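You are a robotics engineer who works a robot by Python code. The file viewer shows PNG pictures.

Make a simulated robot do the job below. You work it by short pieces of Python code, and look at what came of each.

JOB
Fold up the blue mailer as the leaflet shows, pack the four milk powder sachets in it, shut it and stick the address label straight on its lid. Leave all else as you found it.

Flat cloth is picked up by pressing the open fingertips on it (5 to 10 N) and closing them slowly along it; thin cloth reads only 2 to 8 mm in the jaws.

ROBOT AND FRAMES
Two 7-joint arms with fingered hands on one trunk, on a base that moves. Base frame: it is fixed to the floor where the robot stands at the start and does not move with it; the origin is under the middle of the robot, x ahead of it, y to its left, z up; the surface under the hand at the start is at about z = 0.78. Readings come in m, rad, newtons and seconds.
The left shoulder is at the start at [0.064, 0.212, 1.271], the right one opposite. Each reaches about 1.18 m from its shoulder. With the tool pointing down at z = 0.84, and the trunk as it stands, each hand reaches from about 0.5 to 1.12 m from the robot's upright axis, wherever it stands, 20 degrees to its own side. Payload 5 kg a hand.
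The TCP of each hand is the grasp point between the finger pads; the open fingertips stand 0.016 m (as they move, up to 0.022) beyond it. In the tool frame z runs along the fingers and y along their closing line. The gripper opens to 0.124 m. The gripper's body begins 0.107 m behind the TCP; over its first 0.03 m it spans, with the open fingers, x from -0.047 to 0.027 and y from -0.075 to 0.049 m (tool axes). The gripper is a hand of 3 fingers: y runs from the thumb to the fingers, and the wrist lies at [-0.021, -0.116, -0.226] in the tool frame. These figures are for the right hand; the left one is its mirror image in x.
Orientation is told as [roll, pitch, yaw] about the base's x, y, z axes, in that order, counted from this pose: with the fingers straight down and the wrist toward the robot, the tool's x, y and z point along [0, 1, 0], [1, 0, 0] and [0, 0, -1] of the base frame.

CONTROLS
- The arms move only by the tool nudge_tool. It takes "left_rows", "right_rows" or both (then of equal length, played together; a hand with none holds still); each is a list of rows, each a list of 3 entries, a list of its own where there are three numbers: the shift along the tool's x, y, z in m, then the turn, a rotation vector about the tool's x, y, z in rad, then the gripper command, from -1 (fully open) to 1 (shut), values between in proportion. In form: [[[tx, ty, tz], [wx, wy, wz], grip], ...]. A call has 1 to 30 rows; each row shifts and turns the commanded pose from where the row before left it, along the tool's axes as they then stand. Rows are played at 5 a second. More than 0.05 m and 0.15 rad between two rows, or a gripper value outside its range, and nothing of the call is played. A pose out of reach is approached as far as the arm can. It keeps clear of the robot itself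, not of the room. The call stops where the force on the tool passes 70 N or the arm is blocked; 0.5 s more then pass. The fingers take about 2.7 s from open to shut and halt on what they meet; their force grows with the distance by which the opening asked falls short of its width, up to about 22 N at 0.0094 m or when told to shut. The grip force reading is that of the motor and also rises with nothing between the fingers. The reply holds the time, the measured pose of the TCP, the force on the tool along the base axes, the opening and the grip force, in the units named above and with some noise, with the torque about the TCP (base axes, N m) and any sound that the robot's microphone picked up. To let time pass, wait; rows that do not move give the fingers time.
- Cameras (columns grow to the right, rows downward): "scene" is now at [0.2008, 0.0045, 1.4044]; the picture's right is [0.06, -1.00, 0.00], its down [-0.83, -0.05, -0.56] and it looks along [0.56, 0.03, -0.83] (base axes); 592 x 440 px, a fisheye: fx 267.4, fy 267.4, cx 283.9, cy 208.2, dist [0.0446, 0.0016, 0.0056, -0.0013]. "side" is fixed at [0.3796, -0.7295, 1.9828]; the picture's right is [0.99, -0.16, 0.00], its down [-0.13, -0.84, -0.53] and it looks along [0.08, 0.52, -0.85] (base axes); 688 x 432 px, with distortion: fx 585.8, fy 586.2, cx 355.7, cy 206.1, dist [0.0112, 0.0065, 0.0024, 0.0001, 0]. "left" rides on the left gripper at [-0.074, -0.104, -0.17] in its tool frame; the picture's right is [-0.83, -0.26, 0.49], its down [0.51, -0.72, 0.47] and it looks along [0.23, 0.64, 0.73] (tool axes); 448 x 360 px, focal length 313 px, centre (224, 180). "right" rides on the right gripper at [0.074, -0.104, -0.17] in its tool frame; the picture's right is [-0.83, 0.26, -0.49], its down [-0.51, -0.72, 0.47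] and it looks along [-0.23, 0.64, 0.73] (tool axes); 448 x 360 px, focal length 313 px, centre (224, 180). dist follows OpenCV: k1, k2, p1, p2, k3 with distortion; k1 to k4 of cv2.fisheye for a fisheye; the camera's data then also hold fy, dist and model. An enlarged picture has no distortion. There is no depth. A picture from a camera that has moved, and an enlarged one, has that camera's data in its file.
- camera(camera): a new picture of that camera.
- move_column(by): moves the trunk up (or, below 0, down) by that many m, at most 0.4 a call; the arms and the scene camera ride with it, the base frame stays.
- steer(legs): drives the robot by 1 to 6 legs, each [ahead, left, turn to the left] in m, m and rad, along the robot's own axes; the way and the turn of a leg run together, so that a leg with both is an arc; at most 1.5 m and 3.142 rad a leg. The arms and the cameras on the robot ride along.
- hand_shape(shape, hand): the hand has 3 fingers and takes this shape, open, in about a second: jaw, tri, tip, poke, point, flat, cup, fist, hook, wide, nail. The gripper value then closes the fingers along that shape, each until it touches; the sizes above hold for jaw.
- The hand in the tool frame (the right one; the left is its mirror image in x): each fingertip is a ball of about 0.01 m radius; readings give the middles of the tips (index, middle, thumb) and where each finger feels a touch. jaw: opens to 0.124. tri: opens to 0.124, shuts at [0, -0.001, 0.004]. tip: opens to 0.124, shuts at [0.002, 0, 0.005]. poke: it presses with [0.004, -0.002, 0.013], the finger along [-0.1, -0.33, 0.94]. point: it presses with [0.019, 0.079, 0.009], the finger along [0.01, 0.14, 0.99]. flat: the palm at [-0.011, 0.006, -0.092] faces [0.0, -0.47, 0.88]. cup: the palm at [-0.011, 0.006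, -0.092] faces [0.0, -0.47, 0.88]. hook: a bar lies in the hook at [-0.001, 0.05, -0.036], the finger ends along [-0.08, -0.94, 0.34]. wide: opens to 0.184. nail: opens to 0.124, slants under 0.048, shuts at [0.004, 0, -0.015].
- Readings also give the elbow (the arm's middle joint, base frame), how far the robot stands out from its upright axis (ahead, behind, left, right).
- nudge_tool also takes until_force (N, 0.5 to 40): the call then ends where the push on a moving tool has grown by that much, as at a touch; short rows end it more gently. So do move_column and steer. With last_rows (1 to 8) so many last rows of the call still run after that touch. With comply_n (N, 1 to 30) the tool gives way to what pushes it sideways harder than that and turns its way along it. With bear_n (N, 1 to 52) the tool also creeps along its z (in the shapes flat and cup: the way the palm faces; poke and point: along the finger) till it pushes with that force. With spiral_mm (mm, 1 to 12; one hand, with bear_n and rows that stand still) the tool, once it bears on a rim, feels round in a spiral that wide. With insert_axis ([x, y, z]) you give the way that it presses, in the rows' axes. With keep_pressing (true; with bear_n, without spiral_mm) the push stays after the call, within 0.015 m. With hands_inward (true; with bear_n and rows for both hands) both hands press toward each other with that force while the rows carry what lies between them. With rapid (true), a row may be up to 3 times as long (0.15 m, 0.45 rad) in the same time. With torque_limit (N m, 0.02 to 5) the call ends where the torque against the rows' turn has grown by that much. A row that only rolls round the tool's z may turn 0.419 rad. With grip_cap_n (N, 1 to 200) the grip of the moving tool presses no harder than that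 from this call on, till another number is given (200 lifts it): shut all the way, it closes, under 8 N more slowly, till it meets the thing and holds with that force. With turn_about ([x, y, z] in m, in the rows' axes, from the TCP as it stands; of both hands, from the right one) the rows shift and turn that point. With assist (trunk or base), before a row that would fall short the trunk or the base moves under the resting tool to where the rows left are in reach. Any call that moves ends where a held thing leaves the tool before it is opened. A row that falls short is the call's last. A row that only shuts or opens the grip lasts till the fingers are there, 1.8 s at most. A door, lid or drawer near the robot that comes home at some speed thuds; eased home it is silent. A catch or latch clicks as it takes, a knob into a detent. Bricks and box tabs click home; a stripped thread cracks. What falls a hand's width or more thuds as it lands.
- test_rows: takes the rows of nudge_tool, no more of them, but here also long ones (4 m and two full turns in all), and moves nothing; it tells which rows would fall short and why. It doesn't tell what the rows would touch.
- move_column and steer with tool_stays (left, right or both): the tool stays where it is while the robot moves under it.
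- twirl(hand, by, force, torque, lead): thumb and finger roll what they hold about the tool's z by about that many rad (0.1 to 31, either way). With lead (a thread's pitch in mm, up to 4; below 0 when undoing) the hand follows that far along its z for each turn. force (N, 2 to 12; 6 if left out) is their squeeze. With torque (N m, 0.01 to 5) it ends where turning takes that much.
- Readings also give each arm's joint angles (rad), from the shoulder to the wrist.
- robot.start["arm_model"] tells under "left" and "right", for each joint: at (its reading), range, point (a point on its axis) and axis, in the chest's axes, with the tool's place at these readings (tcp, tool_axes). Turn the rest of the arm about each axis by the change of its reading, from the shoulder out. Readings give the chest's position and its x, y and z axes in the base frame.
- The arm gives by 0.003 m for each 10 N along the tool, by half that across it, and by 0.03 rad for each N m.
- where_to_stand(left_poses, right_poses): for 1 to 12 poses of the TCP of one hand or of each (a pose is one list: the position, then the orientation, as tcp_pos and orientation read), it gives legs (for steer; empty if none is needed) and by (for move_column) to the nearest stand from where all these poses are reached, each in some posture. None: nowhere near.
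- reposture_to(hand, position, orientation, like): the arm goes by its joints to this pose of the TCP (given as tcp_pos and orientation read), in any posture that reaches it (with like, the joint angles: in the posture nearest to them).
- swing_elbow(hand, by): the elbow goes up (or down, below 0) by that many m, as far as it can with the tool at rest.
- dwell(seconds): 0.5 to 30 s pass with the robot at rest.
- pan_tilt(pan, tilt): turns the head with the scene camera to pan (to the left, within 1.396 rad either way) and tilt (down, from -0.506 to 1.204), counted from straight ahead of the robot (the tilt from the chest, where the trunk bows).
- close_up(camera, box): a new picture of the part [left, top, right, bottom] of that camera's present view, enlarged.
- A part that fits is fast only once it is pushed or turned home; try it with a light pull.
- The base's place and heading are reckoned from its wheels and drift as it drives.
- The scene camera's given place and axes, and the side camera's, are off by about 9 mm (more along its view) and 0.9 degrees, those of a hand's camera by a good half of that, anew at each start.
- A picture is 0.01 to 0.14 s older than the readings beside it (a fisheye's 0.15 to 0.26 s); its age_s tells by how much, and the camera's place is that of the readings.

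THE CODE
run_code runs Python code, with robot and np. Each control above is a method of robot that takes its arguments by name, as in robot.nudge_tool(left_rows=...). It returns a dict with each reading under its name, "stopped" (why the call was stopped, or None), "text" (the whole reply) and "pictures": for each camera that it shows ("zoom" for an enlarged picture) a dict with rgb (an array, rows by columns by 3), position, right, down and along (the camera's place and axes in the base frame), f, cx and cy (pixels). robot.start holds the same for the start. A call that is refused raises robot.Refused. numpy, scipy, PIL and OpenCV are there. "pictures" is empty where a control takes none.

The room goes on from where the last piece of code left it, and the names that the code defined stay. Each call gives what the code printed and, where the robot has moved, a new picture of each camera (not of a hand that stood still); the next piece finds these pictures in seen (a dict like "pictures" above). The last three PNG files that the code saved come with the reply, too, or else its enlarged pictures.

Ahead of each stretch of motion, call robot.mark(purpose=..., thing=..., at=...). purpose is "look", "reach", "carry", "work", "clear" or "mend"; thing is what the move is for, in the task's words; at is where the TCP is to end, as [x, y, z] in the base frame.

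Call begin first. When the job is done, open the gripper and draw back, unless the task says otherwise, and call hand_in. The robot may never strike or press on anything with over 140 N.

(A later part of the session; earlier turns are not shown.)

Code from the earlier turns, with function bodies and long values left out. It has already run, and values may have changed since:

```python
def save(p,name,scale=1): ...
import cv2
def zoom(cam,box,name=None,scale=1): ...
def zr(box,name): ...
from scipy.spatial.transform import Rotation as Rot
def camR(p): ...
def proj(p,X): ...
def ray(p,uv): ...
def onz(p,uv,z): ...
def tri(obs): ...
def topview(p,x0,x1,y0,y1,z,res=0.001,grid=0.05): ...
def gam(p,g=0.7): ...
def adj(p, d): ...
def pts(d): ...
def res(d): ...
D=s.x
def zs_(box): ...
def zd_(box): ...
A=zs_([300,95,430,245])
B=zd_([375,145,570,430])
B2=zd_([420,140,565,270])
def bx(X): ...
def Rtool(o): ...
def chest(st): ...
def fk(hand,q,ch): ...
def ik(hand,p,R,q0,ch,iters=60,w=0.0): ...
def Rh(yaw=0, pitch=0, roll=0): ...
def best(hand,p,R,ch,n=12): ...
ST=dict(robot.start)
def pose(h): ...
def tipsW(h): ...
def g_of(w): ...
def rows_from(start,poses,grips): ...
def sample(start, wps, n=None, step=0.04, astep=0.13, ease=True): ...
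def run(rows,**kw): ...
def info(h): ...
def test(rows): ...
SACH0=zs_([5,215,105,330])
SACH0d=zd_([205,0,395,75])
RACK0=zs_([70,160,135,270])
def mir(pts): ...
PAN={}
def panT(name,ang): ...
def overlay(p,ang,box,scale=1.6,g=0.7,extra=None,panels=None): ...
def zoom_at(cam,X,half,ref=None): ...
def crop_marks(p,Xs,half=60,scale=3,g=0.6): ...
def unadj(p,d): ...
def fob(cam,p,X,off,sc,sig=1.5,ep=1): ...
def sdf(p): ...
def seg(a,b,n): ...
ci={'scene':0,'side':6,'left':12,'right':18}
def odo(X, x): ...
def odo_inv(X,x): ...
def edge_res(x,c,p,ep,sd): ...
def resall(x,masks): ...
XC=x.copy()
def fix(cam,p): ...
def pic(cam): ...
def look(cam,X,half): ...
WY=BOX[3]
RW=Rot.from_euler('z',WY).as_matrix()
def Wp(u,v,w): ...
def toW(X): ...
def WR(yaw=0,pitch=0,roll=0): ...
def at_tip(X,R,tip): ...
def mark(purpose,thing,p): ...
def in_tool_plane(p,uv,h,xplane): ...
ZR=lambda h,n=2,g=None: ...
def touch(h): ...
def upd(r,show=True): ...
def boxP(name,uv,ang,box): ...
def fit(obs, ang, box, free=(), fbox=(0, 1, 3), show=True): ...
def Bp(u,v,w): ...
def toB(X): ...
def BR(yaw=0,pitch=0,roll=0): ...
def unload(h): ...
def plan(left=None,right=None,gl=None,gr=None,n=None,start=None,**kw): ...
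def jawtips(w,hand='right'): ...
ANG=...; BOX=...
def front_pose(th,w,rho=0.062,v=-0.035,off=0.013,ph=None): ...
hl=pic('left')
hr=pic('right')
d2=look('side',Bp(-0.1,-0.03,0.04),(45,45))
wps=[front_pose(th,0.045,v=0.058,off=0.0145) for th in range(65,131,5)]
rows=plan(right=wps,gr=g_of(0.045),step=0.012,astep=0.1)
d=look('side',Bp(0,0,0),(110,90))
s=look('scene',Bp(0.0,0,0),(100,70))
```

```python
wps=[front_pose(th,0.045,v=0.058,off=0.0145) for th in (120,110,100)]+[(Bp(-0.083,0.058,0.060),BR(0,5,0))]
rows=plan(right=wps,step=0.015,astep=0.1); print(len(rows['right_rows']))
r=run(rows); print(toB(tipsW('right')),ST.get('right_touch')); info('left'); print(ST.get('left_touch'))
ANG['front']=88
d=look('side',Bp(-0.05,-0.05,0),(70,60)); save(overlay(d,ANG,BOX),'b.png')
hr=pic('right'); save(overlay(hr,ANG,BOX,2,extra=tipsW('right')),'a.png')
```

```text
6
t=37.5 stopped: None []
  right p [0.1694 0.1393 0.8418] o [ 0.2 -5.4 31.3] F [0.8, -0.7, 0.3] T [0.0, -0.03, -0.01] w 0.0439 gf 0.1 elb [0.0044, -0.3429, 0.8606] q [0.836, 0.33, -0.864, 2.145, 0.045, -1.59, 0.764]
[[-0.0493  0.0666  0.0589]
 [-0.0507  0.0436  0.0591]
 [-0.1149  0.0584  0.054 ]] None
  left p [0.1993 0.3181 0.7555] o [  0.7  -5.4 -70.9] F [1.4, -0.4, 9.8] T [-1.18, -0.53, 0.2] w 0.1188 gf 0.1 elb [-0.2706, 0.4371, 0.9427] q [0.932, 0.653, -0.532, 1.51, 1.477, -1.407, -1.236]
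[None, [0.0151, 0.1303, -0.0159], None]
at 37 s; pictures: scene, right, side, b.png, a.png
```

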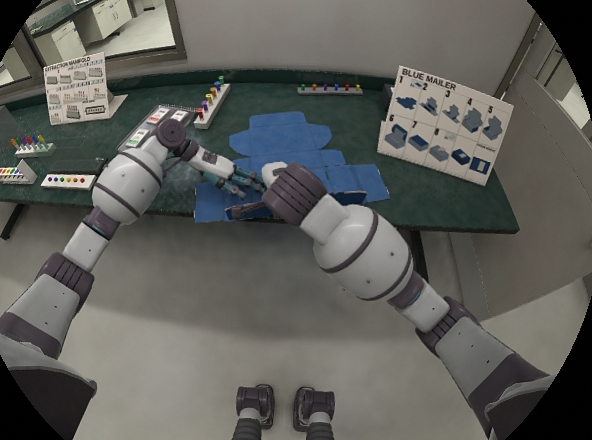

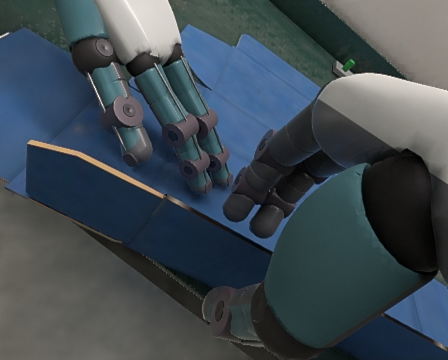

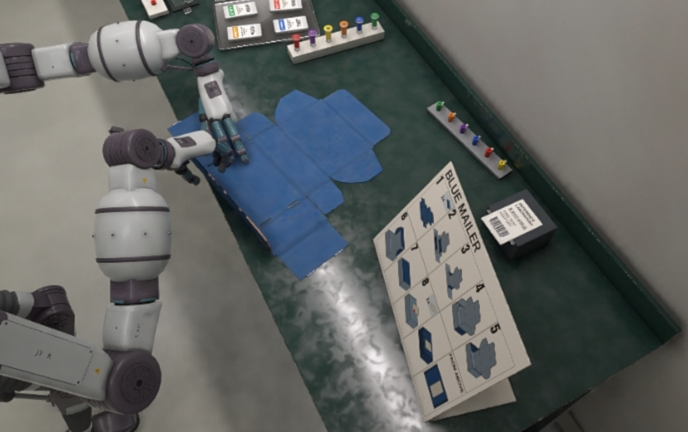

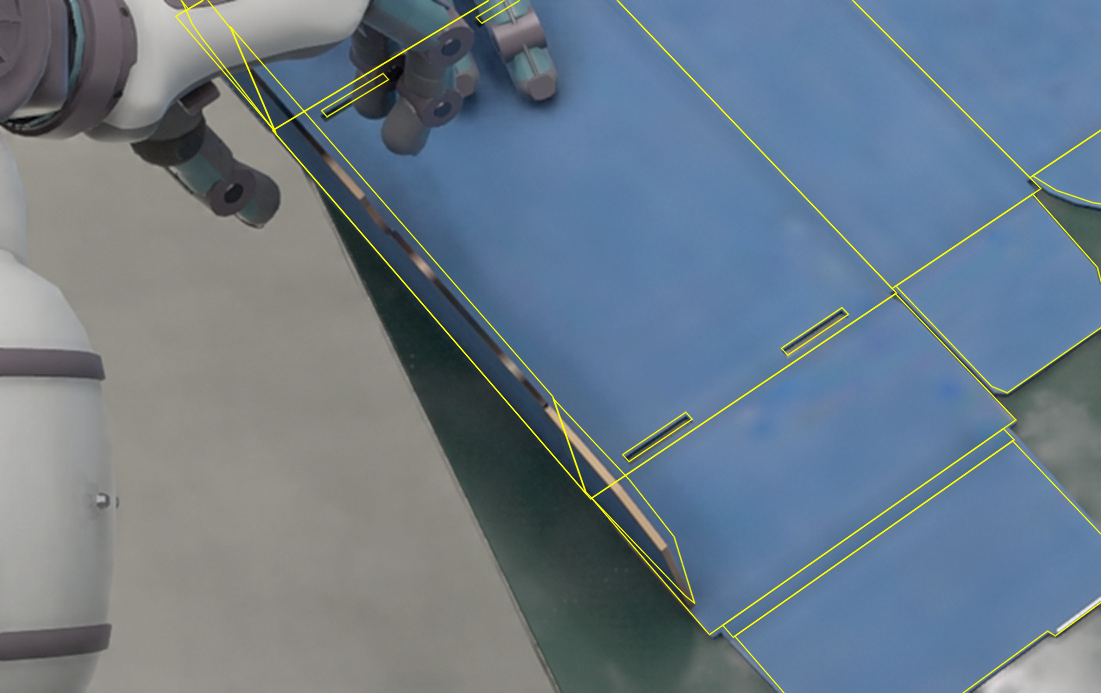

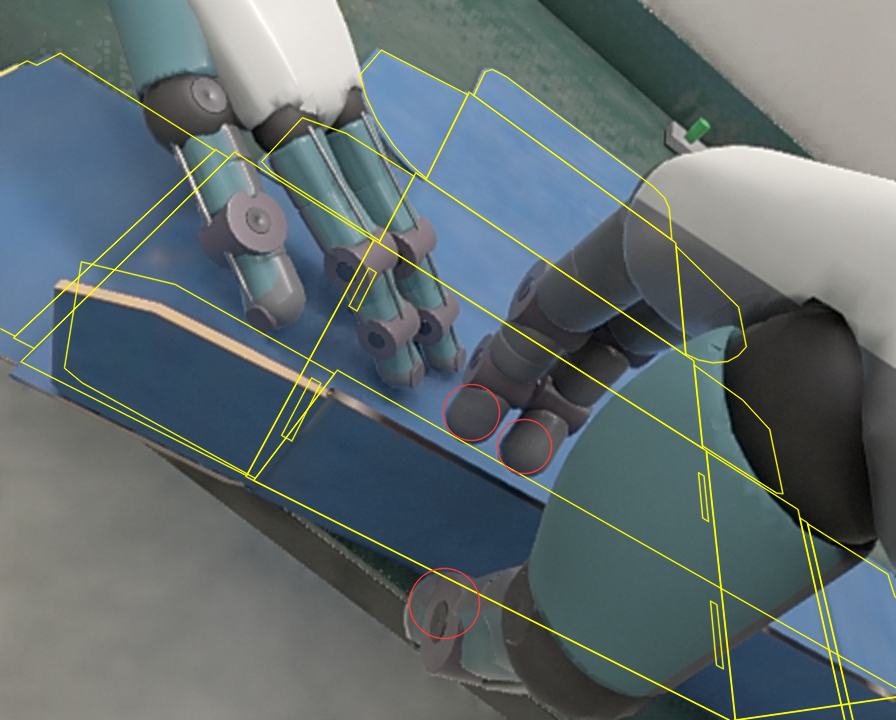

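```python
ANG={'front':85,'efL':2,'efR':2}
def old(p,cam,d): return adj(unadj(p,d),XC[ci[cam]:ci[cam]+6])
Rk=old(RACK0,'scene',D[:6]); Sd=old(SACH0d,'side',D[6:]); Ss=old(SACH0,'scene',D[:6])
def W0(X): return toW(odo(X,XC))
for n,u1,u2 in [('red',(203,431),(329,205)),('yellow',(256,277),(445,173)),('green',(320,90),None),('rack near-left top',(205,512),(297,236)),('rack near-right top',(302,497),(319,280)),('rack far-right top',(411,107),(649,183))]:
    if u2: X,e=tri([(Rk,u1),(Sd,u2)]); print(n,W0(X),np.round(e,4))
for n,u1 in [('tray NL',(100,425)),('tray NR',(365,422)),('tray FL',(330,108)),('tray FR',(535,110))]: print(n,W0(onz(Ss,u1,0.79)))
for uv in [(380,320),(470,510),(550,680)]: print('edge side',toW(onz(d,np.array(uv)/1.6,0.78)))
for uv in [(175,445),(410,605)]: print('edge hand',toW(onz(hr,np.array(uv)/2,0.78)))
A_=old(A,'scene',D[:6]); B_2=old(B2,'side',D[6:]); B_1=old(B,'side',D[6:]); k=1.6
X,e=tri([(A_,np.array((233,196))/k),(B_2,np.array((330,115))/k)]); zt=X[2]; LEAF=[W0(X),W0(onz(B_1,np.array((692,533))/k,zt)),W0(onz(B_1,np.array((438,671))/k,0.781)),W0(onz(A_,np.array((188,865))/k,0.781))]
print(np.array(LEAF))
e_=look('side',Wp(-0.169,-0.1,0),(30,25)); 
im=cv2.resize(gam(e_,0.5),None,fx=1.5,fy=1.5)
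for u_ in (-0.175,-0.17,-0.165):
    a_=proj(e_,np.array([Wp(u_,-0.2,-0.001),Wp(u_,-0.1,-0.001)]))*1.5; cv2.line(im,tuple(a_[0].astype(int)),tuple(a_[1].astype(int)),(255,255,0),1)
save(im,'a.png')
```

```text
red [0.2212 0.3507 0.0762] [0.0004 0.0004]
yellow [0.3157 0.3388 0.078 ] [0.0004 0.0004]
rack near-left top [0.2019 0.3772 0.0313] [0.0003 0.0003]
rack near-right top [0.1992 0.3317 0.0252] [0.0007 0.0007]
rack far-right top [0.4787 0.298  0.0316] [0.0006 0.0006]
tray NL [0.0914 0.6849 0.009 ]
tray NR [0.0318 0.4763 0.009 ]
tray FL [0.3766 0.6052 0.009 ]
tray FR [0.311  0.3925 0.009 ]
edge side [-0.1676 -0.0047 -0.001 ]
edge side [-0.1696 -0.1088 -0.001 ]
edge side [-0.1714 -0.196  -0.001 ]
edge hand [-0.1775  0.1345 -0.001 ]
edge hand [-0.1722  0.0314 -0.001 ]
[[ 0.2582 -0.3221  0.2638]
 [ 0.1428 -0.7257  0.2638]
 [ 0.0038 -0.6838  0.    ]
 [ 0.1148 -0.283   0.    ]]
at 37 s; pictures: a.png
```

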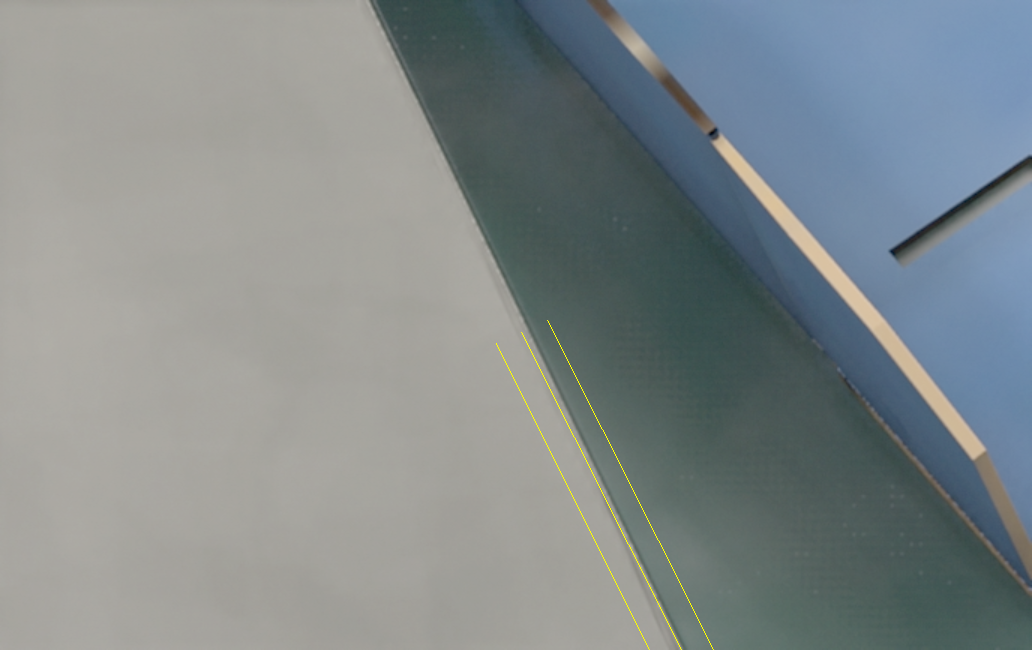

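```python
for n,uv,xp in [('mid PIP',(451,46),-0.028),('mid DIP',(443,108),-0.027),('th IP',(232,192),-0.012),('th MCP',(168,150),-0.014)]: print(n,in_tool_plane(d,np.array(uv)/1.6,'right',xp))
for n,uv,xp in [('idx DIP',(483,352),0.019),('idx PIP',(525,293),0.021),('th IP',(436,622),0.012)]: print(n,in_tool_plane(hr,np.array(uv)/2,'right',xp))
def handcaps(shape,w,hand):
    C_=[]
    def ch(name,pts,rs):
        for i in range(len(pts)-1): C_.append((name+str(i),np.array(pts[i],float),np.array(pts[i+1],float),rs[i]))
    if shape=='flat':
        ch('idx',[(0.016,0.116,-0.026),(0.014,0.085,-0.062),(0.011,0.044,-0.1035)],[0.0105,0.0125])
        ch('mid',[(-0.015,0.129,-0.022),(-0.017,0.09,-0.06),(-0.02,0.044,-0.1035)],[0.0105,0.0125])
        ch('th',[(0.054,0.066,-0.056),(0.049,0.046,-0.072),(0.04,0.015,-0.10),(0.02,-0.04,-0.135)],[0.012,0.014,0.019])
    else:
        y=w/2+0.0103; f=w/0.124
        ch('idx',[(0.0085,y,0.0045),(0.009,y+0.009-0.007*f,-0.012),(0.01,0.036+0.038*f,-0.04-0.004*f),(0.011,0.044,-0.1035)],[0.0105,0.0115,0.0125])
        ch('mid',[(-0.0157,y,0.005),(-0.016,y+0.016-0.002*f,-0.010),(-0.018,0.052+0.038*f,-0.038-0.012*f),(-0.02,0.044,-0.1035)],[0.0105,0.0115,0.0125])
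        ch('th',[(0,-y,0.003),(0,-y-0.015+0.011*f,-0.018),(0,-0.042-0.024*f,-0.056),(0,-0.04,-0.12)],[0.012,0.0135,0.019])
    for x_ in (0.007,-0.016): ch('palm',[(x_,0.03,-0.112),(x_-0.005,-0.06,-0.16)],[0.022])
    ch('wr',[(-0.021,-0.075,-0.17),(-0.021,-0.116,-0.226)],[0.04]); ch('wrh',[(-0.021,-0.116,-0.226),(-0.021,-0.116,-0.227)],[0.068])
    ch('cam',[(0.078,-0.112,-0.18),(0.078,-0.112,-0.181)],[0.022]); ch('camarm',[(0.078,-0.112,-0.18),(0,-0.1,-0.2)],[0.01])
    if hand=='left': C_=[(n,a*[-1,1,1],b*[-1,1,1],r) for n,a,b,r in C_]
    return C_
def spheres(hand,P_,shape,w,q=None):
    p,R=P_; out=[];rs=[];ns=[]
    caps=[(n,p+R@a,p+R@b,r) for n,a,b,r in handcaps(shape,w,hand)]
    if q is not None:
        pts=fk(hand,q,chest(ST))[2]; el,wr=pts[3],pts[5]
        caps+=[('upper',pts[2],el,0.06),('elbow',el,el+1e-4,0.075),('fore1',el,el+0.45*(wr-el),0.055),('fore2',el+0.55*(wr-el),el+0.68*(wr-el),0.083),('fore3',el+0.75*(wr-el),wr,0.055)]
    for n,a,b,r in caps:
        m=max(2,int(np.linalg.norm(b-a)/(0.6*r))+1)
        for x_ in np.linspace(a,b,m): out.append(x_); rs.append(r); ns.append(n)
    return np.array(out),np.array(rs),np.array(ns)
def polydist(X,V):
    # distance of points X to planar polygon V (3d), and signed side
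    o=V[0]; nrm=np.zeros(3)
    for i in range(len(V)): nrm+=np.cross(V[i]-o,V[(i+1)%len(V)]-o)
    nrm/=np.linalg.norm(nrm); e1=(V[1]-o)/np.linalg.norm(V[1]-o); e2=np.cross(nrm,e1)
    P2=np.c_[(X-o)@e1,(X-o)@e2]; V2=np.c_[(V-o)@e1,(V-o)@e2].astype(np.float32)*1000; h=(X-o)@nrm
    dd=np.array([max(0,-cv2.pointPolygonTest(V2,(float(a*1000),float(b*1000)),True))/1000 for a,b in P2])
    return np.hypot(dd,h)
def segdist(X,a,b):
    t=np.clip((X-a)@(b-a)/((b-a)@(b-a)),0,1); return np.linalg.norm(X-a-t[:,None]*(b-a),axis=1)
def envdist(X):
    U=toW(X); D_={}
    D_['table']=np.hypot(np.maximum(-0.169-U[:,0],0),np.maximum(U[:,2]+0.001,0)+np.maximum(-0.04-U[:,2],0))
    D_['rack']=np.minimum(segdist(U,np.array([0.215,0.353,0.015]),np.array([0.465,0.322,0.015]))-0.028,polydist(U,np.array([[0.221,0.351,0],[0.221,0.351,0.072],[0.457,0.322,0.072],[0.457,0.322,0]]))-0.012)
    D_['leaf']=polydist(U,np.array(LEAF))-0.003
    D_['tray']=polydist(U,np.array([[0.09,0.685,0.015],[0.03,0.476,0.015],[0.31,0.39,0.015],[0.377,0.605,0.015]]))
    D_['rack2']=segdist(U,np.array([0.46,0,0.02]),np.array([0.48,-0.27,0.02]))-0.03
    D_['wall']=0.55-U[:,0]
    return D_
def clear(hand,P_,shape,w,ang=None,box=None,q=None,thr=0.015,skip=(),other=None):
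    X,rs,ns=spheres(hand,P_,shape,w,q); D_=envdist(X)
    if ang is not None:
        for n in PAN:
            R_,t_=panT(n,ang); V=boxP(n,PAN[n][3],ang,box); nrm=Rot.from_euler('z',box[3]).as_matrix()@R_[:,2]
            D_[n]=polydist(X,V-0.0015*nrm)-0.0015
    if other is not None:
        X2,r2,n2=other; D_['OTHER']=(np.linalg.norm(X[:,None]-X2[None],axis=2)-r2).min(1)
    out=[]
    for n,dd in D_.items():
        dd=dd-rs; i=dd.argmin()
        if dd[i]<(thr if n in PAN or n=='table' else max(thr,0.035)) and n not in skip: out.append('%s/%s %d'%(n,ns[i],round(dd[i]*1000)))
    return out
def draw_hand(im,p,scale,X,rs,col=(255,80,80)):
    for x_,r_ in zip(X,rs):
        c=proj(p,x_)*scale; z_=(x_-p['position'])@p['along']
        if z_>0.03: cv2.circle(im,(int(c[0]),int(c[1])),int(r_*p['f']*scale/z_),col,1,cv2.LINE_AA)
    return im
d3=look('side',Bp(-0.1,0,0.15),(170,135)); s3=look('scene',Bp(-0.1,0.1,0.1),(130,110))
for p_,nm in((d3,'a.png'),(s3,'b.png')):
    im=overlay(p_,ANG,BOX)
    for h,sh,w in(('left','flat',0),('right','jaw',0.044)):
        X,rs,ns=spheres(h,pose(h),sh,w,ST[h+'_joint angles']); draw_hand(im,p_,1.6,X,rs)
    save(im,nm)
```

```text
mid PIP [-0.028   0.0619 -0.0416]
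mid DIP [-0.027   0.0485 -0.0082]
th IP [-0.012  -0.041  -0.0218]
th MCP [-0.014  -0.0544 -0.0703]
idx DIP [ 0.019   0.0412 -0.0152]
idx PIP [ 0.021   0.0492 -0.0395]
th IP [ 0.012  -0.0474 -0.0203]
at 37 s; pictures: a.png, b.png
```

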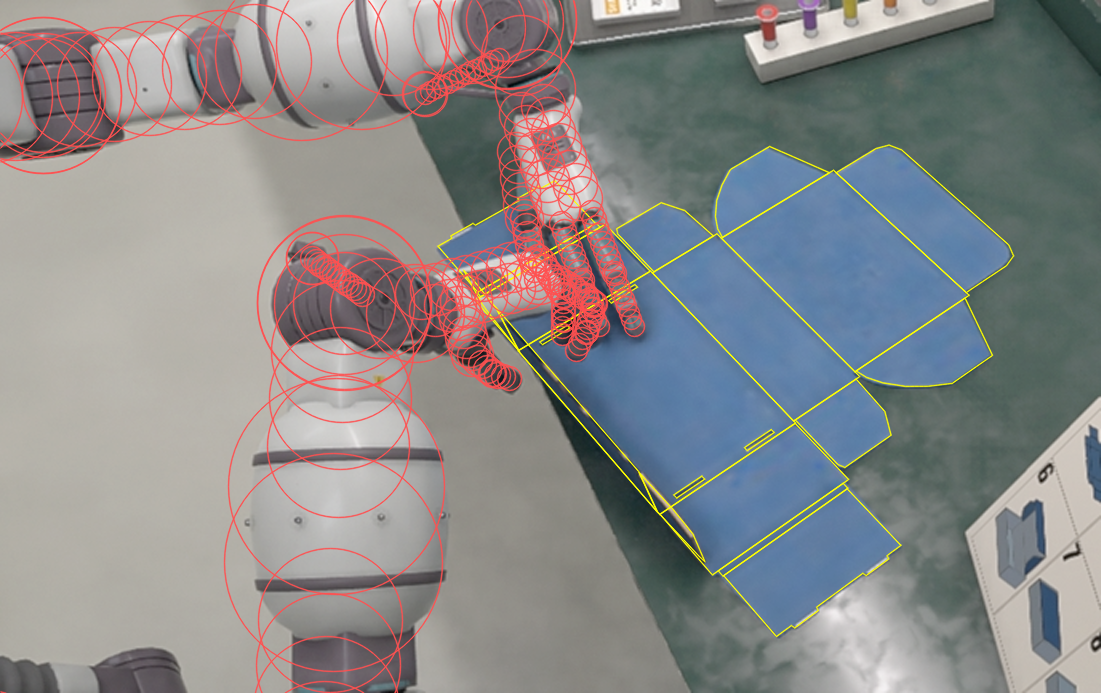

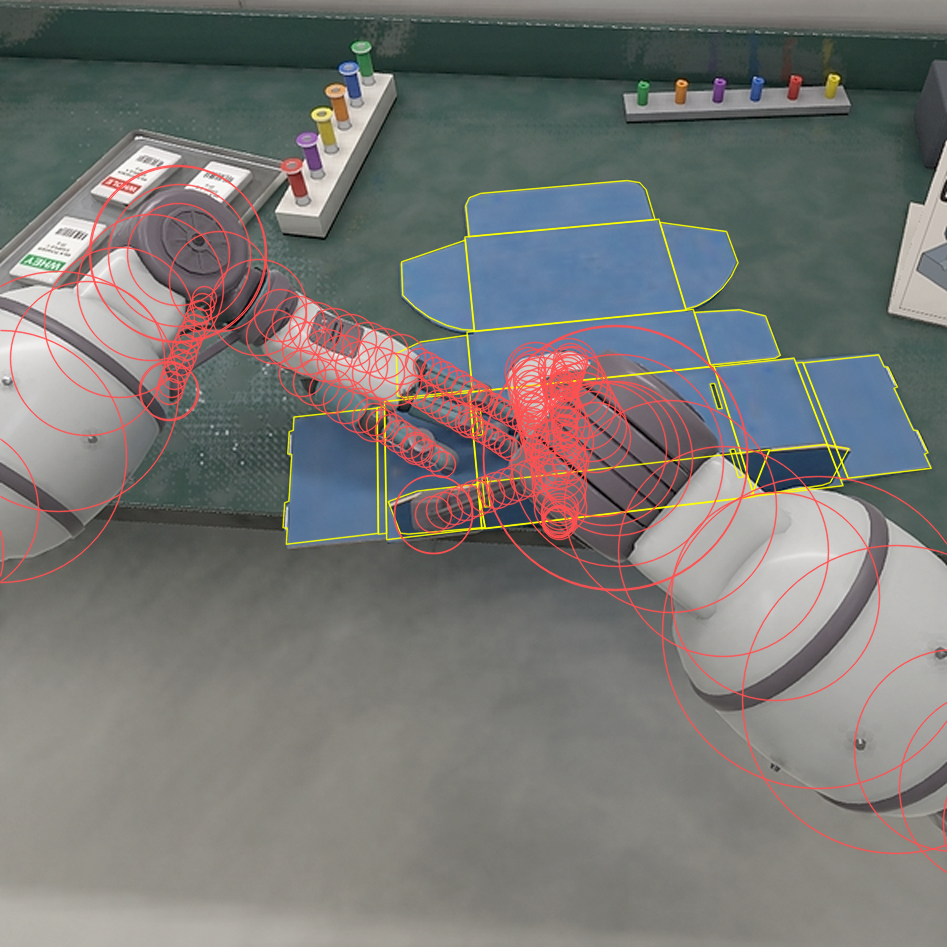

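```python
FLAT={'left':np.array([[-0.016,0.116,-0.026],[0.015,0.129,-0.022],[-0.054,0.066,-0.056]])}; FLAT['right']=FLAT['left']*[-1,1,1]
def mkbox(u,v,yaw=0): return np.r_[Wp(u,v,0.002),WY+np.radians(yaw)]
def back_pose(th,rho=0.07,v=0.04,psi=None,ph=None,ro=None,off=0.0135):
    t=np.radians(th); d_=np.array([np.cos(t),0,np.sin(t)]); n_=np.array([np.sin(t),0,-np.cos(t)])
    T=[15,40,70,100,135]
    psi=np.interp(th,T,[15,35,48,55,55]) if psi is None else psi; ph=np.interp(th,T,[24,26,18,8,0]) if ph is None else ph; ro=np.interp(th,T,[0,0,0,0,0]) if ro is None else ro
    Rl_=Rh(-90-psi,ph,ro); tp=FLAT['left']@Rl_.T; i=np.argmin(tp[:2]@n_)
    c=np.array([0.0787,v,0.002])+rho*d_+off*n_
    return Bp(*(c-tp[i])),Rot.from_euler('z',BOX[3]).as_matrix()@Rl_
BOX_now=BOX.copy(); BOX=mkbox(-0.119,-0.02)
hold=at_tip(Bp(0.002,-0.06,0.007),BR(90+6,18,0),FLAT['right'][1])
qr,e=ik('right',*hold,ST['right_joint angles'],chest(ST)); print('hold q',qr.round(2),e,toW(fk('right',qr,chest(ST))[2][3]),toB(hold[0]+FLAT['right']@hold[1].T).round(3).tolist())
q=ST['left_joint angles']
for th in (15,25,40,55,70,85,100,120,135):
    P_=back_pose(th,v=np.interp(th,[15,60],[0.08,0.04])); q,e=ik('left',*P_,q,chest(ST)); a_=dict(ANG,back=th)
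    print(th,q.round(2),'%.3f'%e,toW(fk('left',q,chest(ST))[2][3]).round(2),clear('left',P_,'flat',0,a_,BOX,q,other=spheres('right',hold,'flat',0,qr)[:3]))
for th in (100,120,135): print('hold',th,clear('right',hold,'flat',0,dict(ANG,back=th),BOX,qr,thr=0.02))
BOX=BOX_now.copy()
```

```text
hold q [ 1.07  0.84 -0.98  1.48  2.   -1.12 -1.5 ] 0.00012470234542243282 [-0.4682 -0.558   0.2315] [[-0.027, -0.077, 0.007], [0.002, -0.06, 0.007], [-0.059, -0.137, 0.02]]
15 [ 1.5   0.18 -0.63  0.13  1.64 -1.68 -2.09] 0.016 [-0.26  0.27  0.29] ['table/idx0 -2', 'rack/wrh0 4', 'back/idx0 -10', 'lid/idx0 -12', 'ebL/th0 -13', 'duL/mid1 -13']
25 [ 1.53  0.15 -0.69  0.13  1.65 -1.77 -2.13] 0.044 [-0.25  0.25  0.3 ] ['table/idx0 10', 'rack/wrh0 -11', 'back/idx0 -5', 'lid/idx1 -12', 'ebL/th0 -12', 'duL/palm0 -20']
40 [ 1.57  0.11 -0.75  0.13  1.62 -1.89 -2.19] 0.073 [-0.25  0.23  0.32] ['rack/wrh0 21', 'back/th0 0', 'lid/idx1 1', 'ebL/th0 -4', 'duL/th0 2']
55 [ 1.61  0.07 -0.81  0.13  1.57 -1.92 -2.23] 0.067 [-0.24  0.21  0.33] ['back/idx0 0', 'lid/th0 1', 'ebL/th0 3', 'duL/th0 1']
70 [ 1.64  0.04 -0.87  0.13  1.53 -1.95 -2.29] 0.058 [-0.23  0.19  0.35] ['back/idx0 0', 'lid/idx0 4', 'ebL/th0 15', 'duL/fore2 -10']
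85 [ 1.66  0.01 -0.94  0.13  1.51 -1.94 -2.33] 0.036 [-0.23  0.18  0.36] ['back/idx0 0', 'lid/idx0 4', 'tuck/fore2 1', 'duL/fore2 2']
100 [ 1.66  0.01 -0.97  0.2   1.48 -1.92 -2.33] 0.000 [-0.23  0.18  0.35] ['back/idx0 0', 'lid/idx0 4']
120 [ 1.51  0.21 -0.94  0.74  1.5  -1.9  -2.04] 0.000 [-0.26  0.27  0.29] ['back/idx0 0', 'lid/idx0 4']
135 [ 1.47  0.27 -0.94  0.91  1.48 -1.87 -1.96] 0.000 [-0.28  0.3   0.27] ['back/idx0 0', 'lid/idx0 4']
hold 100 ['table/idx0 -3', 'base/idx0 -6', 'front/th0 16', 'efR/th0 8', 'outR/th0 6']
hold 120 ['table/idx0 -3', 'base/idx0 -6', 'front/th0 16', 'efR/th0 8', 'ebR/palm0 7', 'outR/th0 6']
hold 135 ['table/idx0 -3', 'base/idx0 -6', 'front/th0 16', 'back/mid1 10', 'lid/mid1 14', 'efR/th0 8', 'ebR/palm0 -4', 'outR/th0 6', 'duR/mid1 8']
at 37 s; pictures: none, as the robot has not moved
```

```python
def back_pose(th,rho=0.068,v=0.05,psi=None,ph=None,ro=None,off=0.0145):
    t=np.radians(th); d_=np.array([np.cos(t),0,np.sin(t)]); n_=np.array([np.sin(t),0,-np.cos(t)])
    T=[15,40,70,100,135]
    psi=np.interp(th,T,[4,12,18,18,14]) if psi is None else psi; ph=np.interp(th,T,[24,30,26,18,10]) if ph is None else ph; ro=np.interp(th,T,[0,0,0,0,0]) if ro is None else ro
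    Rl_=Rh(-90-psi,ph,ro); tp=FLAT['left']@Rl_.T
    c=np.array([0.0787,v,0.002])+rho*d_+off*n_
    return Bp(*(c-tp[2])),Rot.from_euler('z',BOX[3]).as_matrix()@Rl_
BOX=mkbox(-0.119,-0.03)
hold=at_tip(Bp(0.002,-0.06,0.007),BR(90+2,18,0),FLAT['right'][1])
qr,e=ik('right',*hold,ST['right_joint angles'],chest(ST)); print('hold q',qr.round(2),e,clear('right',hold,'flat',0,dict(ANG,back=135),BOX,qr,thr=0.02))
q=ST['left_joint angles']
for th in (22,30,40,55,70,85,100,120,135):
    P_=back_pose(th,v=np.interp(th,[15,60],[0.10,0.05])); q,e=ik('left',*P_,q,chest(ST)); a_=dict(ANG,back=th)
    print(th,q.round(2),'%.3f'%e,toW(fk('left',q,chest(ST))[2][3]).round(2),clear('left',P_,'flat',0,a_,BOX,q,other=spheres('right',hold,'flat',0,qr)[:3]))
BOX=BOX_now.copy()
```

```text
hold q [ 1.04  0.88 -0.97  1.53  2.01 -1.05 -1.47] 9.30386258728621e-05 ['table/idx0 -3', 'base/idx0 -6', 'front/th0 9', 'back/mid1 13', 'lid/mid1 16', 'efR/th0 3', 'ebR/palm0 3', 'outR/th0 6', 'duR/palm0 8']
22 [ 1.39  0.19 -0.55  0.35  1.66 -1.52 -1.89] 0.000 [-0.28  0.27  0.25] ['table/idx0 -1', 'rack/wrh0 32', 'back/th1 -5', 'lid/idx1 -10', 'ebL/th1 -5', 'duL/palm0 -23']
30 [ 1.48  0.12 -0.55  0.16  1.67 -1.57 -2.  ] 0.001 [-0.26  0.24  0.28] ['table/idx0 11', 'rack/wrh0 32', 'back/th1 -3', 'lid/idx1 -3', 'ebL/th1 -1', 'duL/palm0 -11']
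40 [ 1.51  0.09 -0.56  0.1   1.68 -1.63 -2.04] 0.009 [-0.25  0.23  0.29] ['back/th0 0', 'lid/th1 1', 'ebL/th1 6', 'duL/th2 0']
55 [ 1.55  0.05 -0.58  0.05  1.65 -1.65 -2.05] 0.002 [-0.25  0.21  0.31] ['back/th0 0', 'lid/th1 4', 'duL/fore2 7']
70 [ 1.57  0.04 -0.61  0.05  1.63 -1.69 -2.05] 0.011 [-0.24  0.2   0.32] ['back/th0 0', 'lid/th0 5', 'duL/fore2 -21']
85 [ 1.58  0.03 -0.63  0.05  1.59 -1.7  -2.03] 0.031 [-0.24  0.2   0.33] ['back/th0 0', 'lid/th0 5', 'duL/fore2 -23']
100 [ 1.59  0.03 -0.65  0.05  1.55 -1.71 -2.01] 0.051 [-0.24  0.19  0.33] ['back/th0 0', 'lid/th0 5', 'duL/fore2 -2']
120 [ 1.59  0.02 -0.66  0.05  1.51 -1.7  -1.98] 0.079 [-0.24  0.19  0.33] ['back/th0 0', 'lid/th0 5']
135 [ 1.59  0.02 -0.67  0.05  1.47 -1.69 -1.95] 0.097 [-0.24  0.19  0.33] ['back/th0 0', 'lid/th0 5']
at 37 s; pictures: none, as the robot has not moved
```

```python
def with_chest(f,l):
    S_=dict(ST); S_['chest position']=list(np.array(ST['chest position'])+RW@[f,l,0]); return S_
ST_now=dict(ST); BOX=mkbox(-0.119,-0.03)
for f,l in ((0.07,0.0),(0.10,0.0),(0.10,0.06),(0.13,0.03)):
    ST.update(with_chest(f,l)); print('stand',f,l)
    qr,e=ik('right',*hold,ST['right_joint angles'],chest(ST)); print('  hold q',qr.round(2),'%.3f'%e)
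    qp,e=ik('right',Bp(-0.097,0.058,0.045),BR(0,20,0),ST['right_joint angles'],chest(ST)); print('  pinch q',qp.round(2),'%.3f'%e)
    q=ST['left_joint angles']
    for th in (22,40,55,70,85,100,135):
        P_=back_pose(th,v=np.interp(th,[15,60],[0.10,0.05])); q,e=ik('left',*P_,q,chest(ST)); a_=dict(ANG,back=th)
        print('  ',th,q.round(2),'%.3f'%e,toW(fk('left',q,chest(ST))[2][3]).round(2),[c_ for c_ in clear('left',P_,'flat',0,a_,BOX,q,thr=0.04) if 'fore' in c_ or 'wr' in c_ or 'cam' in c_ or 'elb' in c_])
    ST.update(ST_now)
BOX=BOX_now.copy()
```

```text
stand 0.07 0.0
  hold q [ 0.96  1.   -1.    1.71  2.02 -0.94 -1.45] 0.000
  pinch q [ 0.57  0.4  -1.08  2.36 -0.57 -1.59  1.01] 0.000
   22 [ 1.12  0.35 -0.53  0.92  1.69 -1.47 -1.63] 0.000 [-0.3   0.35  0.16] ['rack/wrh0 32']
   40 [ 1.16  0.29 -0.54  0.85  1.73 -1.55 -1.68] 0.000 [-0.29  0.32  0.17] ['rack/wrh0 37']
   55 [ 1.17  0.29 -0.57  0.92  1.71 -1.57 -1.64] 0.000 [-0.29  0.32  0.17] []
   70 [ 1.16  0.31 -0.59  0.99  1.69 -1.59 -1.6 ] 0.000 [-0.29  0.33  0.17] []
   85 [ 1.14  0.35 -0.61  1.13  1.66 -1.57 -1.52] 0.000 [-0.3   0.35  0.17] ['duL/fore2 23']
   100 [ 1.11  0.39 -0.63  1.24  1.62 -1.55 -1.44] 0.000 [-0.31  0.36  0.16] []
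   135 [ 1.04  0.48 -0.66  1.48  1.51 -1.48 -1.26] 0.000 [-0.35  0.4   0.15] []
stand 0.1 0.0
  hold q [ 0.93  1.05 -1.02  1.78  2.03 -0.89 -1.45] 0.000
  pinch q [ 0.54  0.41 -1.12  2.39 -0.63 -1.62  1.03] 0.000
   22 [ 1.05  0.39 -0.52  1.06  1.69 -1.44 -1.57] 0.000 [-0.3   0.37  0.14] ['rack/wrh0 32']
   40 [ 1.08  0.34 -0.53  1.    1.74 -1.53 -1.62] 0.000 [-0.29  0.34  0.15] ['rack/wrh0 37', 'inL/fore2 39']
   55 [ 1.09  0.34 -0.56  1.07  1.72 -1.54 -1.58] 0.000 [-0.28  0.34  0.15] []
   70 [ 1.1   0.35 -0.59  1.13  1.7  -1.57 -1.54] 0.000 [-0.28  0.35  0.15] []
   85 [ 1.08  0.39 -0.6   1.25  1.66 -1.55 -1.47] 0.000 [-0.29  0.36  0.15] []
   100 [ 1.06  0.43 -0.62  1.35  1.62 -1.53 -1.4 ] 0.000 [-0.3   0.38  0.15] []
   135 [ 0.99  0.52 -0.65  1.57  1.5  -1.46 -1.22] 0.000 [-0.34  0.42  0.15] []
stand 0.1 0.06
  hold q [ 0.86  1.1  -0.92  1.73  2.1  -0.97 -1.56] 0.000
  pinch q [ 0.48  0.54 -1.03  2.47 -0.57 -1.54  1.04] 0.000
   22 [ 1.05  0.33 -0.55  1.08  1.65 -1.39 -1.52] 0.000 [-0.3   0.4   0.14] ['rack/wrh0 32']
   40 [ 1.09  0.27 -0.55  1.02  1.7  -1.48 -1.58] 0.000 [-0.28  0.37  0.14] ['rack/wrh0 37']
   55 [ 1.1   0.27 -0.59  1.07  1.68 -1.49 -1.54] 0.000 [-0.28  0.37  0.15] []
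   70 [ 1.11  0.28 -0.61  1.12  1.66 -1.52 -1.51] 0.000 [-0.27  0.37  0.15] []
   85 [ 1.09  0.32 -0.63  1.24  1.62 -1.5  -1.42] 0.000 [-0.28  0.39  0.15] []
   100 [ 1.07  0.35 -0.66  1.35  1.57 -1.49 -1.35] 0.000 [-0.29  0.41  0.15] []
   135 [ 1.01  0.44 -0.7   1.56  1.45 -1.43 -1.16] 0.000 [-0.32  0.44  0.14] []
stand 0.13 0.03
  hold q [ 0.86  1.13 -0.98  1.83  2.07 -0.88 -1.51] 0.000
  pinch q [ 0.47  0.49 -1.13  2.47 -0.66 -1.6   1.04] 0.000
   22 [ 0.98  0.39 -0.53  1.19  1.67 -1.4  -1.5 ] 0.000 [-0.3   0.4   0.13] ['rack/wrh0 32']
   40 [ 1.01  0.35 -0.54  1.14  1.73 -1.48 -1.55] 0.000 [-0.28  0.38  0.13] ['table/fore2 21', 'rack/wrh0 37', 'inL/fore2 37']
   55 [ 1.03  0.34 -0.57  1.19  1.7  -1.5  -1.51] 0.000 [-0.28  0.37  0.13] []
   70 [ 1.04  0.35 -0.6   1.25  1.69 -1.52 -1.48] 0.000 [-0.27  0.38  0.14] []
   85 [ 1.02  0.39 -0.61  1.35  1.64 -1.51 -1.4 ] 0.000 [-0.28  0.39  0.14] []
   100 [ 1.01  0.43 -0.64  1.45  1.6  -1.5  -1.33] 0.000 [-0.29  0.41  0.14] []
   135 [ 0.95  0.51 -0.67  1.66  1.47 -1.43 -1.16] 0.000 [-0.32  0.45  0.14] []
at 37 s; pictures: none, as the robot has not moved
```

```python
Pp=(Bp(-0.0846,0.055,0.050),BR(0,5,0))
pl,Rl=pose('left'); tipL=pl+Rl@FLAT['left'][1]
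Lw=at_tip(tipL+RW@[0.02,0.10,0.06],WR(-92,14,0),FLAT['left'][1])
rows=plan(right=[Pp],left=[(pl+[0,0,0.03],Rl),Lw],gr=1.0,n=6)
rows['right_rows']=plan(right=[Pp],gr=1.0,n=2,ease=False)['right_rows']+ZR('right',len(rows['left_rows'])-2,1.0)
mark('reach','blue mailer front wall',Pp[0])
r=run(rows,grip_cap_n=14); print(ST.get('right_touch'),toB(tipsW('right')),toW(tipsW('left')))
```

```text
t=39.1 stopped: None []
  left p [0.1868 0.4127 0.7954] o [ -0.4 -11.7 -72.3] F [0.7, -0.4, 0.2] T [0.02, -0.01, -0.03] w 0.1188 gf 0.0 elb [-0.269, 0.4631, 0.9735] q [0.99, 0.705, -0.438, 1.335, 1.656, -1.552, -1.414]
  right p [0.1693 0.1359 0.8295] o [-0.4 -4.8 31.4] F [0.7, 0.5, -0.3] T [-0.01, -0.01, 0.01] w 0.0024 gf 0.1 elb [0.0027, -0.3502, 0.861] q [0.831, 0.344, -0.876, 2.138, 0.045, -1.58, 0.773]
[None, [-0.0149, 0.0013, 0.0061], None] [[-0.0729  0.0637  0.0447]
 [-0.0735  0.04    0.0439]
 [-0.0979  0.0551  0.0434]] [[-0.0742  0.1883  0.0676]
 [-0.0428  0.1727  0.0639]
 [-0.1059  0.2432  0.0848]]
at 39 s; pictures: scene, right, left, side
```

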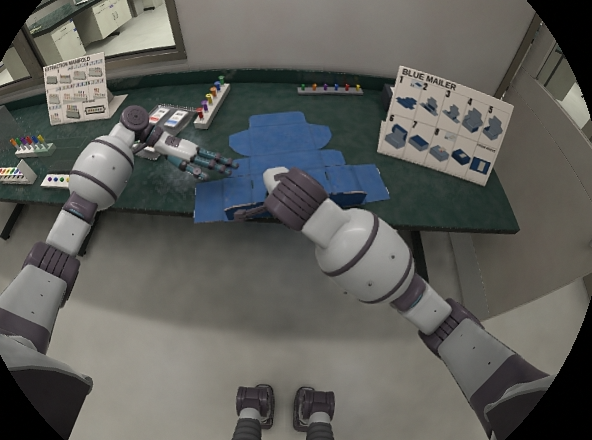

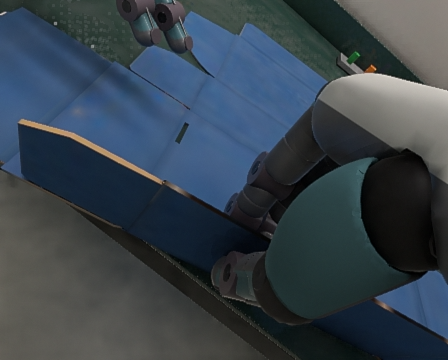

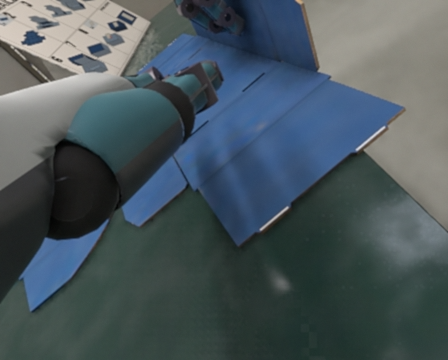

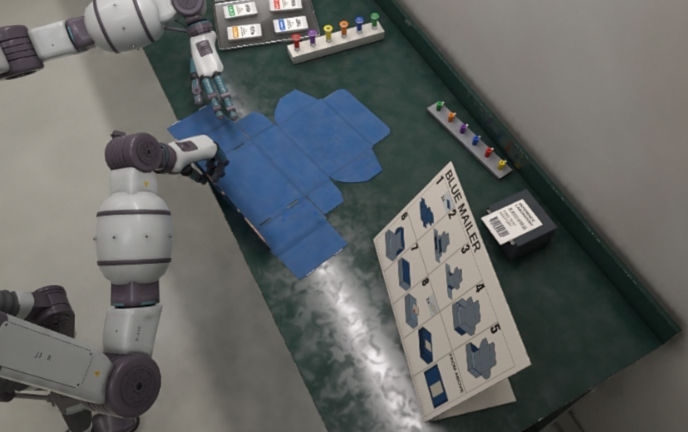

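```python
mark('reach','blue mailer back wall',pose('left')[0]+RW@[0.085,0,0])
r=upd(robot.steer(legs=[[0.085,0.0,0.0]],tool_stays='right')); print(ST['robot x, y, heading']); info('left'); info('right'); print(ST.get('right_touch'))
s=look('scene',Bp(0.08,0,0),(125,95)); save(overlay(s,ANG,BOX,extra=tipsW('left')),'a.png')
d=look('side',Bp(0.08,0,0),(135,110)); save(overlay(d,ANG,BOX,extra=np.vstack([tipsW('left'),tipsW('right')])),'b.png')
```

```text
t=41.8 stopped: None []
[-0.2851, -0.0874, 0.356]
  left p [0.2695 0.4432 0.7952] o [ -0.4 -11.6 -72.2] F [0.3, 0.8, 1.0] T [0.02, 0.0, -0.02] w 0.1188 gf 0.0 elb [-0.187, 0.4951, 0.9727] q [0.99, 0.705, -0.438, 1.337, 1.653, -1.55, -1.412]
  right p [0.1709 0.1349 0.8303] o [-0.4 -4.8 31.4] F [-0.3, -0.1, -0.1] T [-0.01, -0.03, 0.02] w 0.0003 gf 13.8 elb [0.0483, -0.3457, 0.8448] q [0.73, 0.372, -0.942, 2.297, -0.063, -1.658, 0.819]
[[0.009, -0.0004, 0.0046], [-0.0157, 0.0008, 0.0047], [0.0003, -0.0032, 0.0028]]
at 42 s; pictures: scene, left, side, a.png, b.png
```

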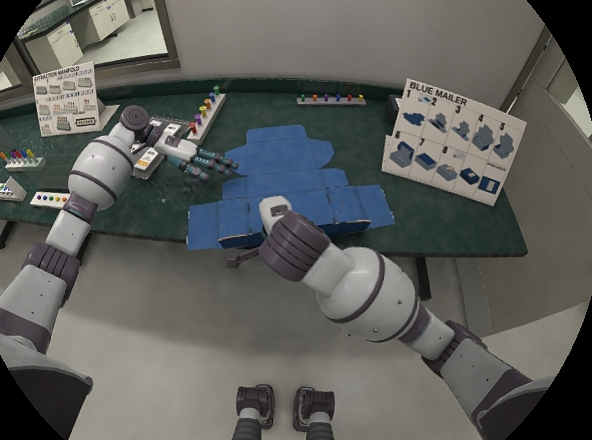

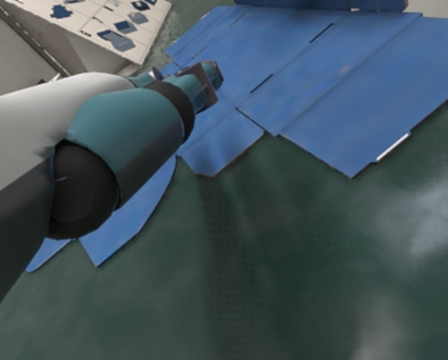

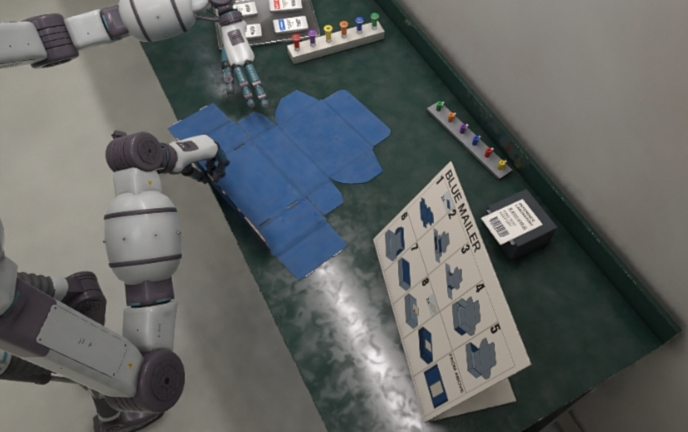

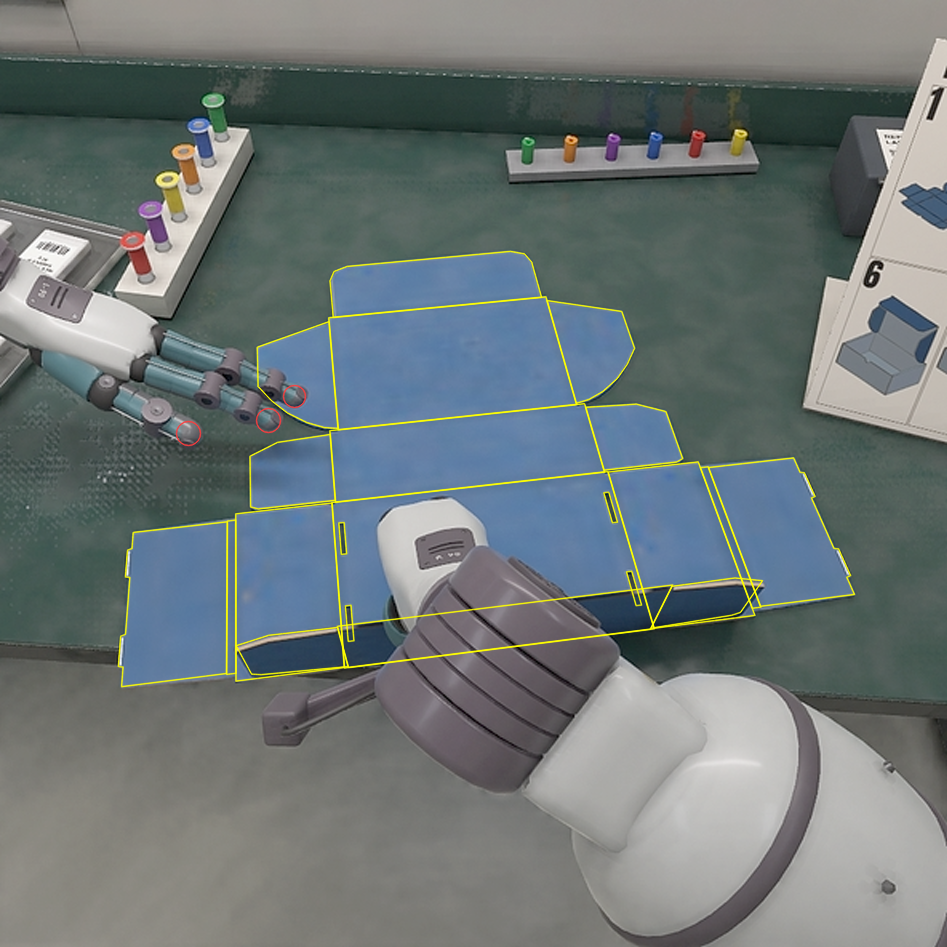

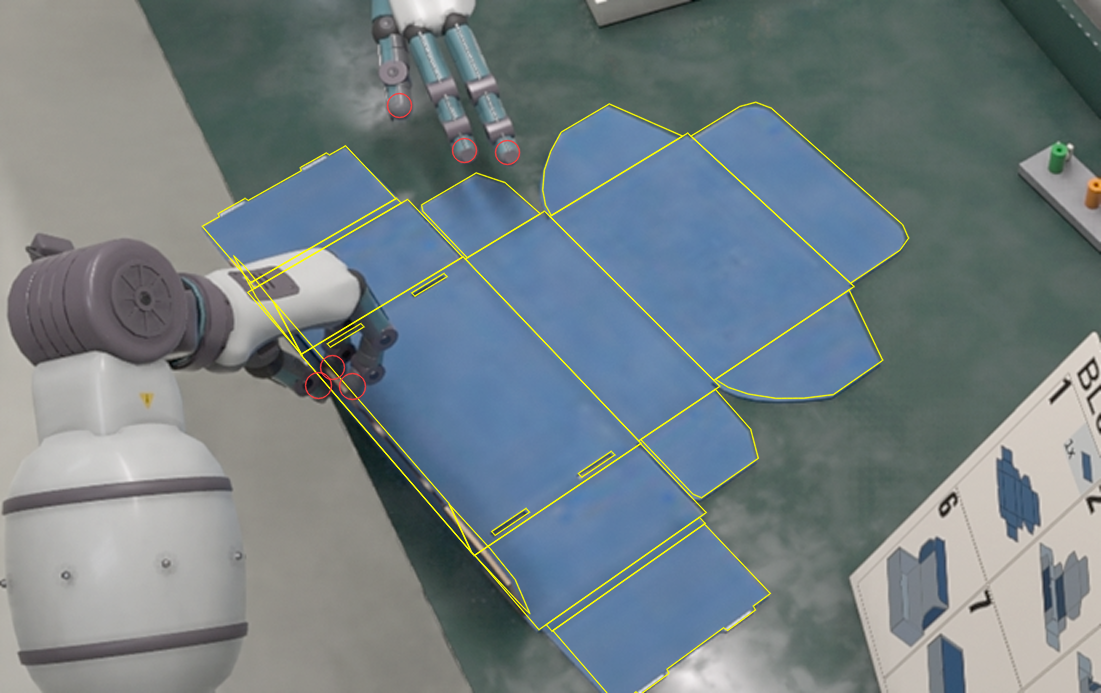

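```python
def boxT(box):
    Rw=Rot.from_euler('z',box[3]).as_matrix()
    if len(box)>4: Rw=Rw@Rot.from_euler('YX',[box[4],box[5]]).as_matrix()
    return np.array(box[:3]),Rw
def carry(h,box_from,box_to,P_=None):
    p,R=P_ or pose(h); a,Ra=boxT(box_from); b,Rb_=boxT(box_to); M=Rb_@Ra.T
    return b+M@(p-a),M@R
def rocked(box,beta,edge=-0.168):
    piv=Wp(edge,0,-0.001); M=RW@Rot.from_euler('y',-np.radians(beta)).as_matrix()@RW.T
    return np.r_[piv+M@(box[:3]-piv),box[3],-np.radians(beta),0]
B0=BOX.copy(); BT=mkbox(-0.119,-0.03,0); BT[2]=B0[2]
wr=[carry('right',B0,B0+(BT-B0)*f) for f in (0.25,0.5,0.75,1.0)]
wr2=[carry('right',B0,rocked(BT,b_)) for b_ in (5,10,15,20,23)]
BOX=BT.copy()
Le=back_pose(27,v=0.285)
print(toB(Le[0]+FLAT['left']@Le[1].T))
Lmid=(Le[0]+[0,0,0.04],Le[1])
rows=plan(right=wr,left=[Lmid],step=0.012,astep=0.04)
rows2=plan(right=wr2,left=[Le],step=0.01,astep=0.06,start={'right':wr[-1],'left':Lmid})
for k_ in rows: rows[k_]+=rows2[k_]
print(len(rows['left_rows'])); test(rows)
def track(hand,rows_,shape,w,every=3,**kw):
    p,R=pose(hand); q=ST[hand+'_joint angles']
    for i,(t_,r_,g_) in enumerate(rows_):
        p=p+R@np.array(t_); R=R@Rot.from_rotvec(r_).as_matrix(); q,e=ik(hand,p,R,q,chest(ST))
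        if i%every==every-1 or i==len(rows_)-1: print('  ',hand,i,'e%.3f'%e,q.round(2),clear(hand,(p,R),shape,w,q=q,**kw))
track('left',rows['left_rows'],'flat',0,every=4); track('right',rows['right_rows'],'jaw',0,every=6)
```

```text
[[0.1756 0.2222 0.0158]
 [0.2045 0.2047 0.0181]
 [0.1459 0.285  0.02  ]]
17
every row is in reach
left fingertips at the last pose, as now bent (base frame): [[0.326, 0.353, 0.802], [0.359, 0.345, 0.801], [0.279, 0.4, 0.804]]
right fingertips at the last pose, as now bent (base frame): [[0.13, 0.111, 0.811], [0.139, 0.088, 0.811], [0.117, 0.097, 0.804]]
   left 3 e0.000 [ 1.04  0.63 -0.43  1.15  1.72 -1.6  -1.55] []
   left 7 e0.000 [ 1.13  0.54 -0.44  0.89  1.77 -1.69 -1.72] []
   left 11 e0.000 [ 1.15  0.52 -0.44  0.81  1.76 -1.7  -1.78] ['tray/wrh0 32']
   left 15 e0.000 [ 1.16  0.5  -0.46  0.74  1.75 -1.7  -1.83] ['table/idx0 9', 'tray/wrh0 9']
   left 16 e0.000 [ 1.16  0.5  -0.46  0.73  1.75 -1.7  -1.84] ['table/idx0 6', 'tray/wrh0 6']
   right 5 e0.000 [ 0.68  0.36 -0.96  2.35 -0.18 -1.76  0.9 ] []
   right 11 e0.000 [ 0.61  0.4  -1.06  2.38 -0.42 -1.7   1.  ] []
   right 16 e0.000 [ 0.55  0.47 -1.2   2.34 -0.78 -1.53  1.15] []
at 42 s; pictures: scene, side
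```

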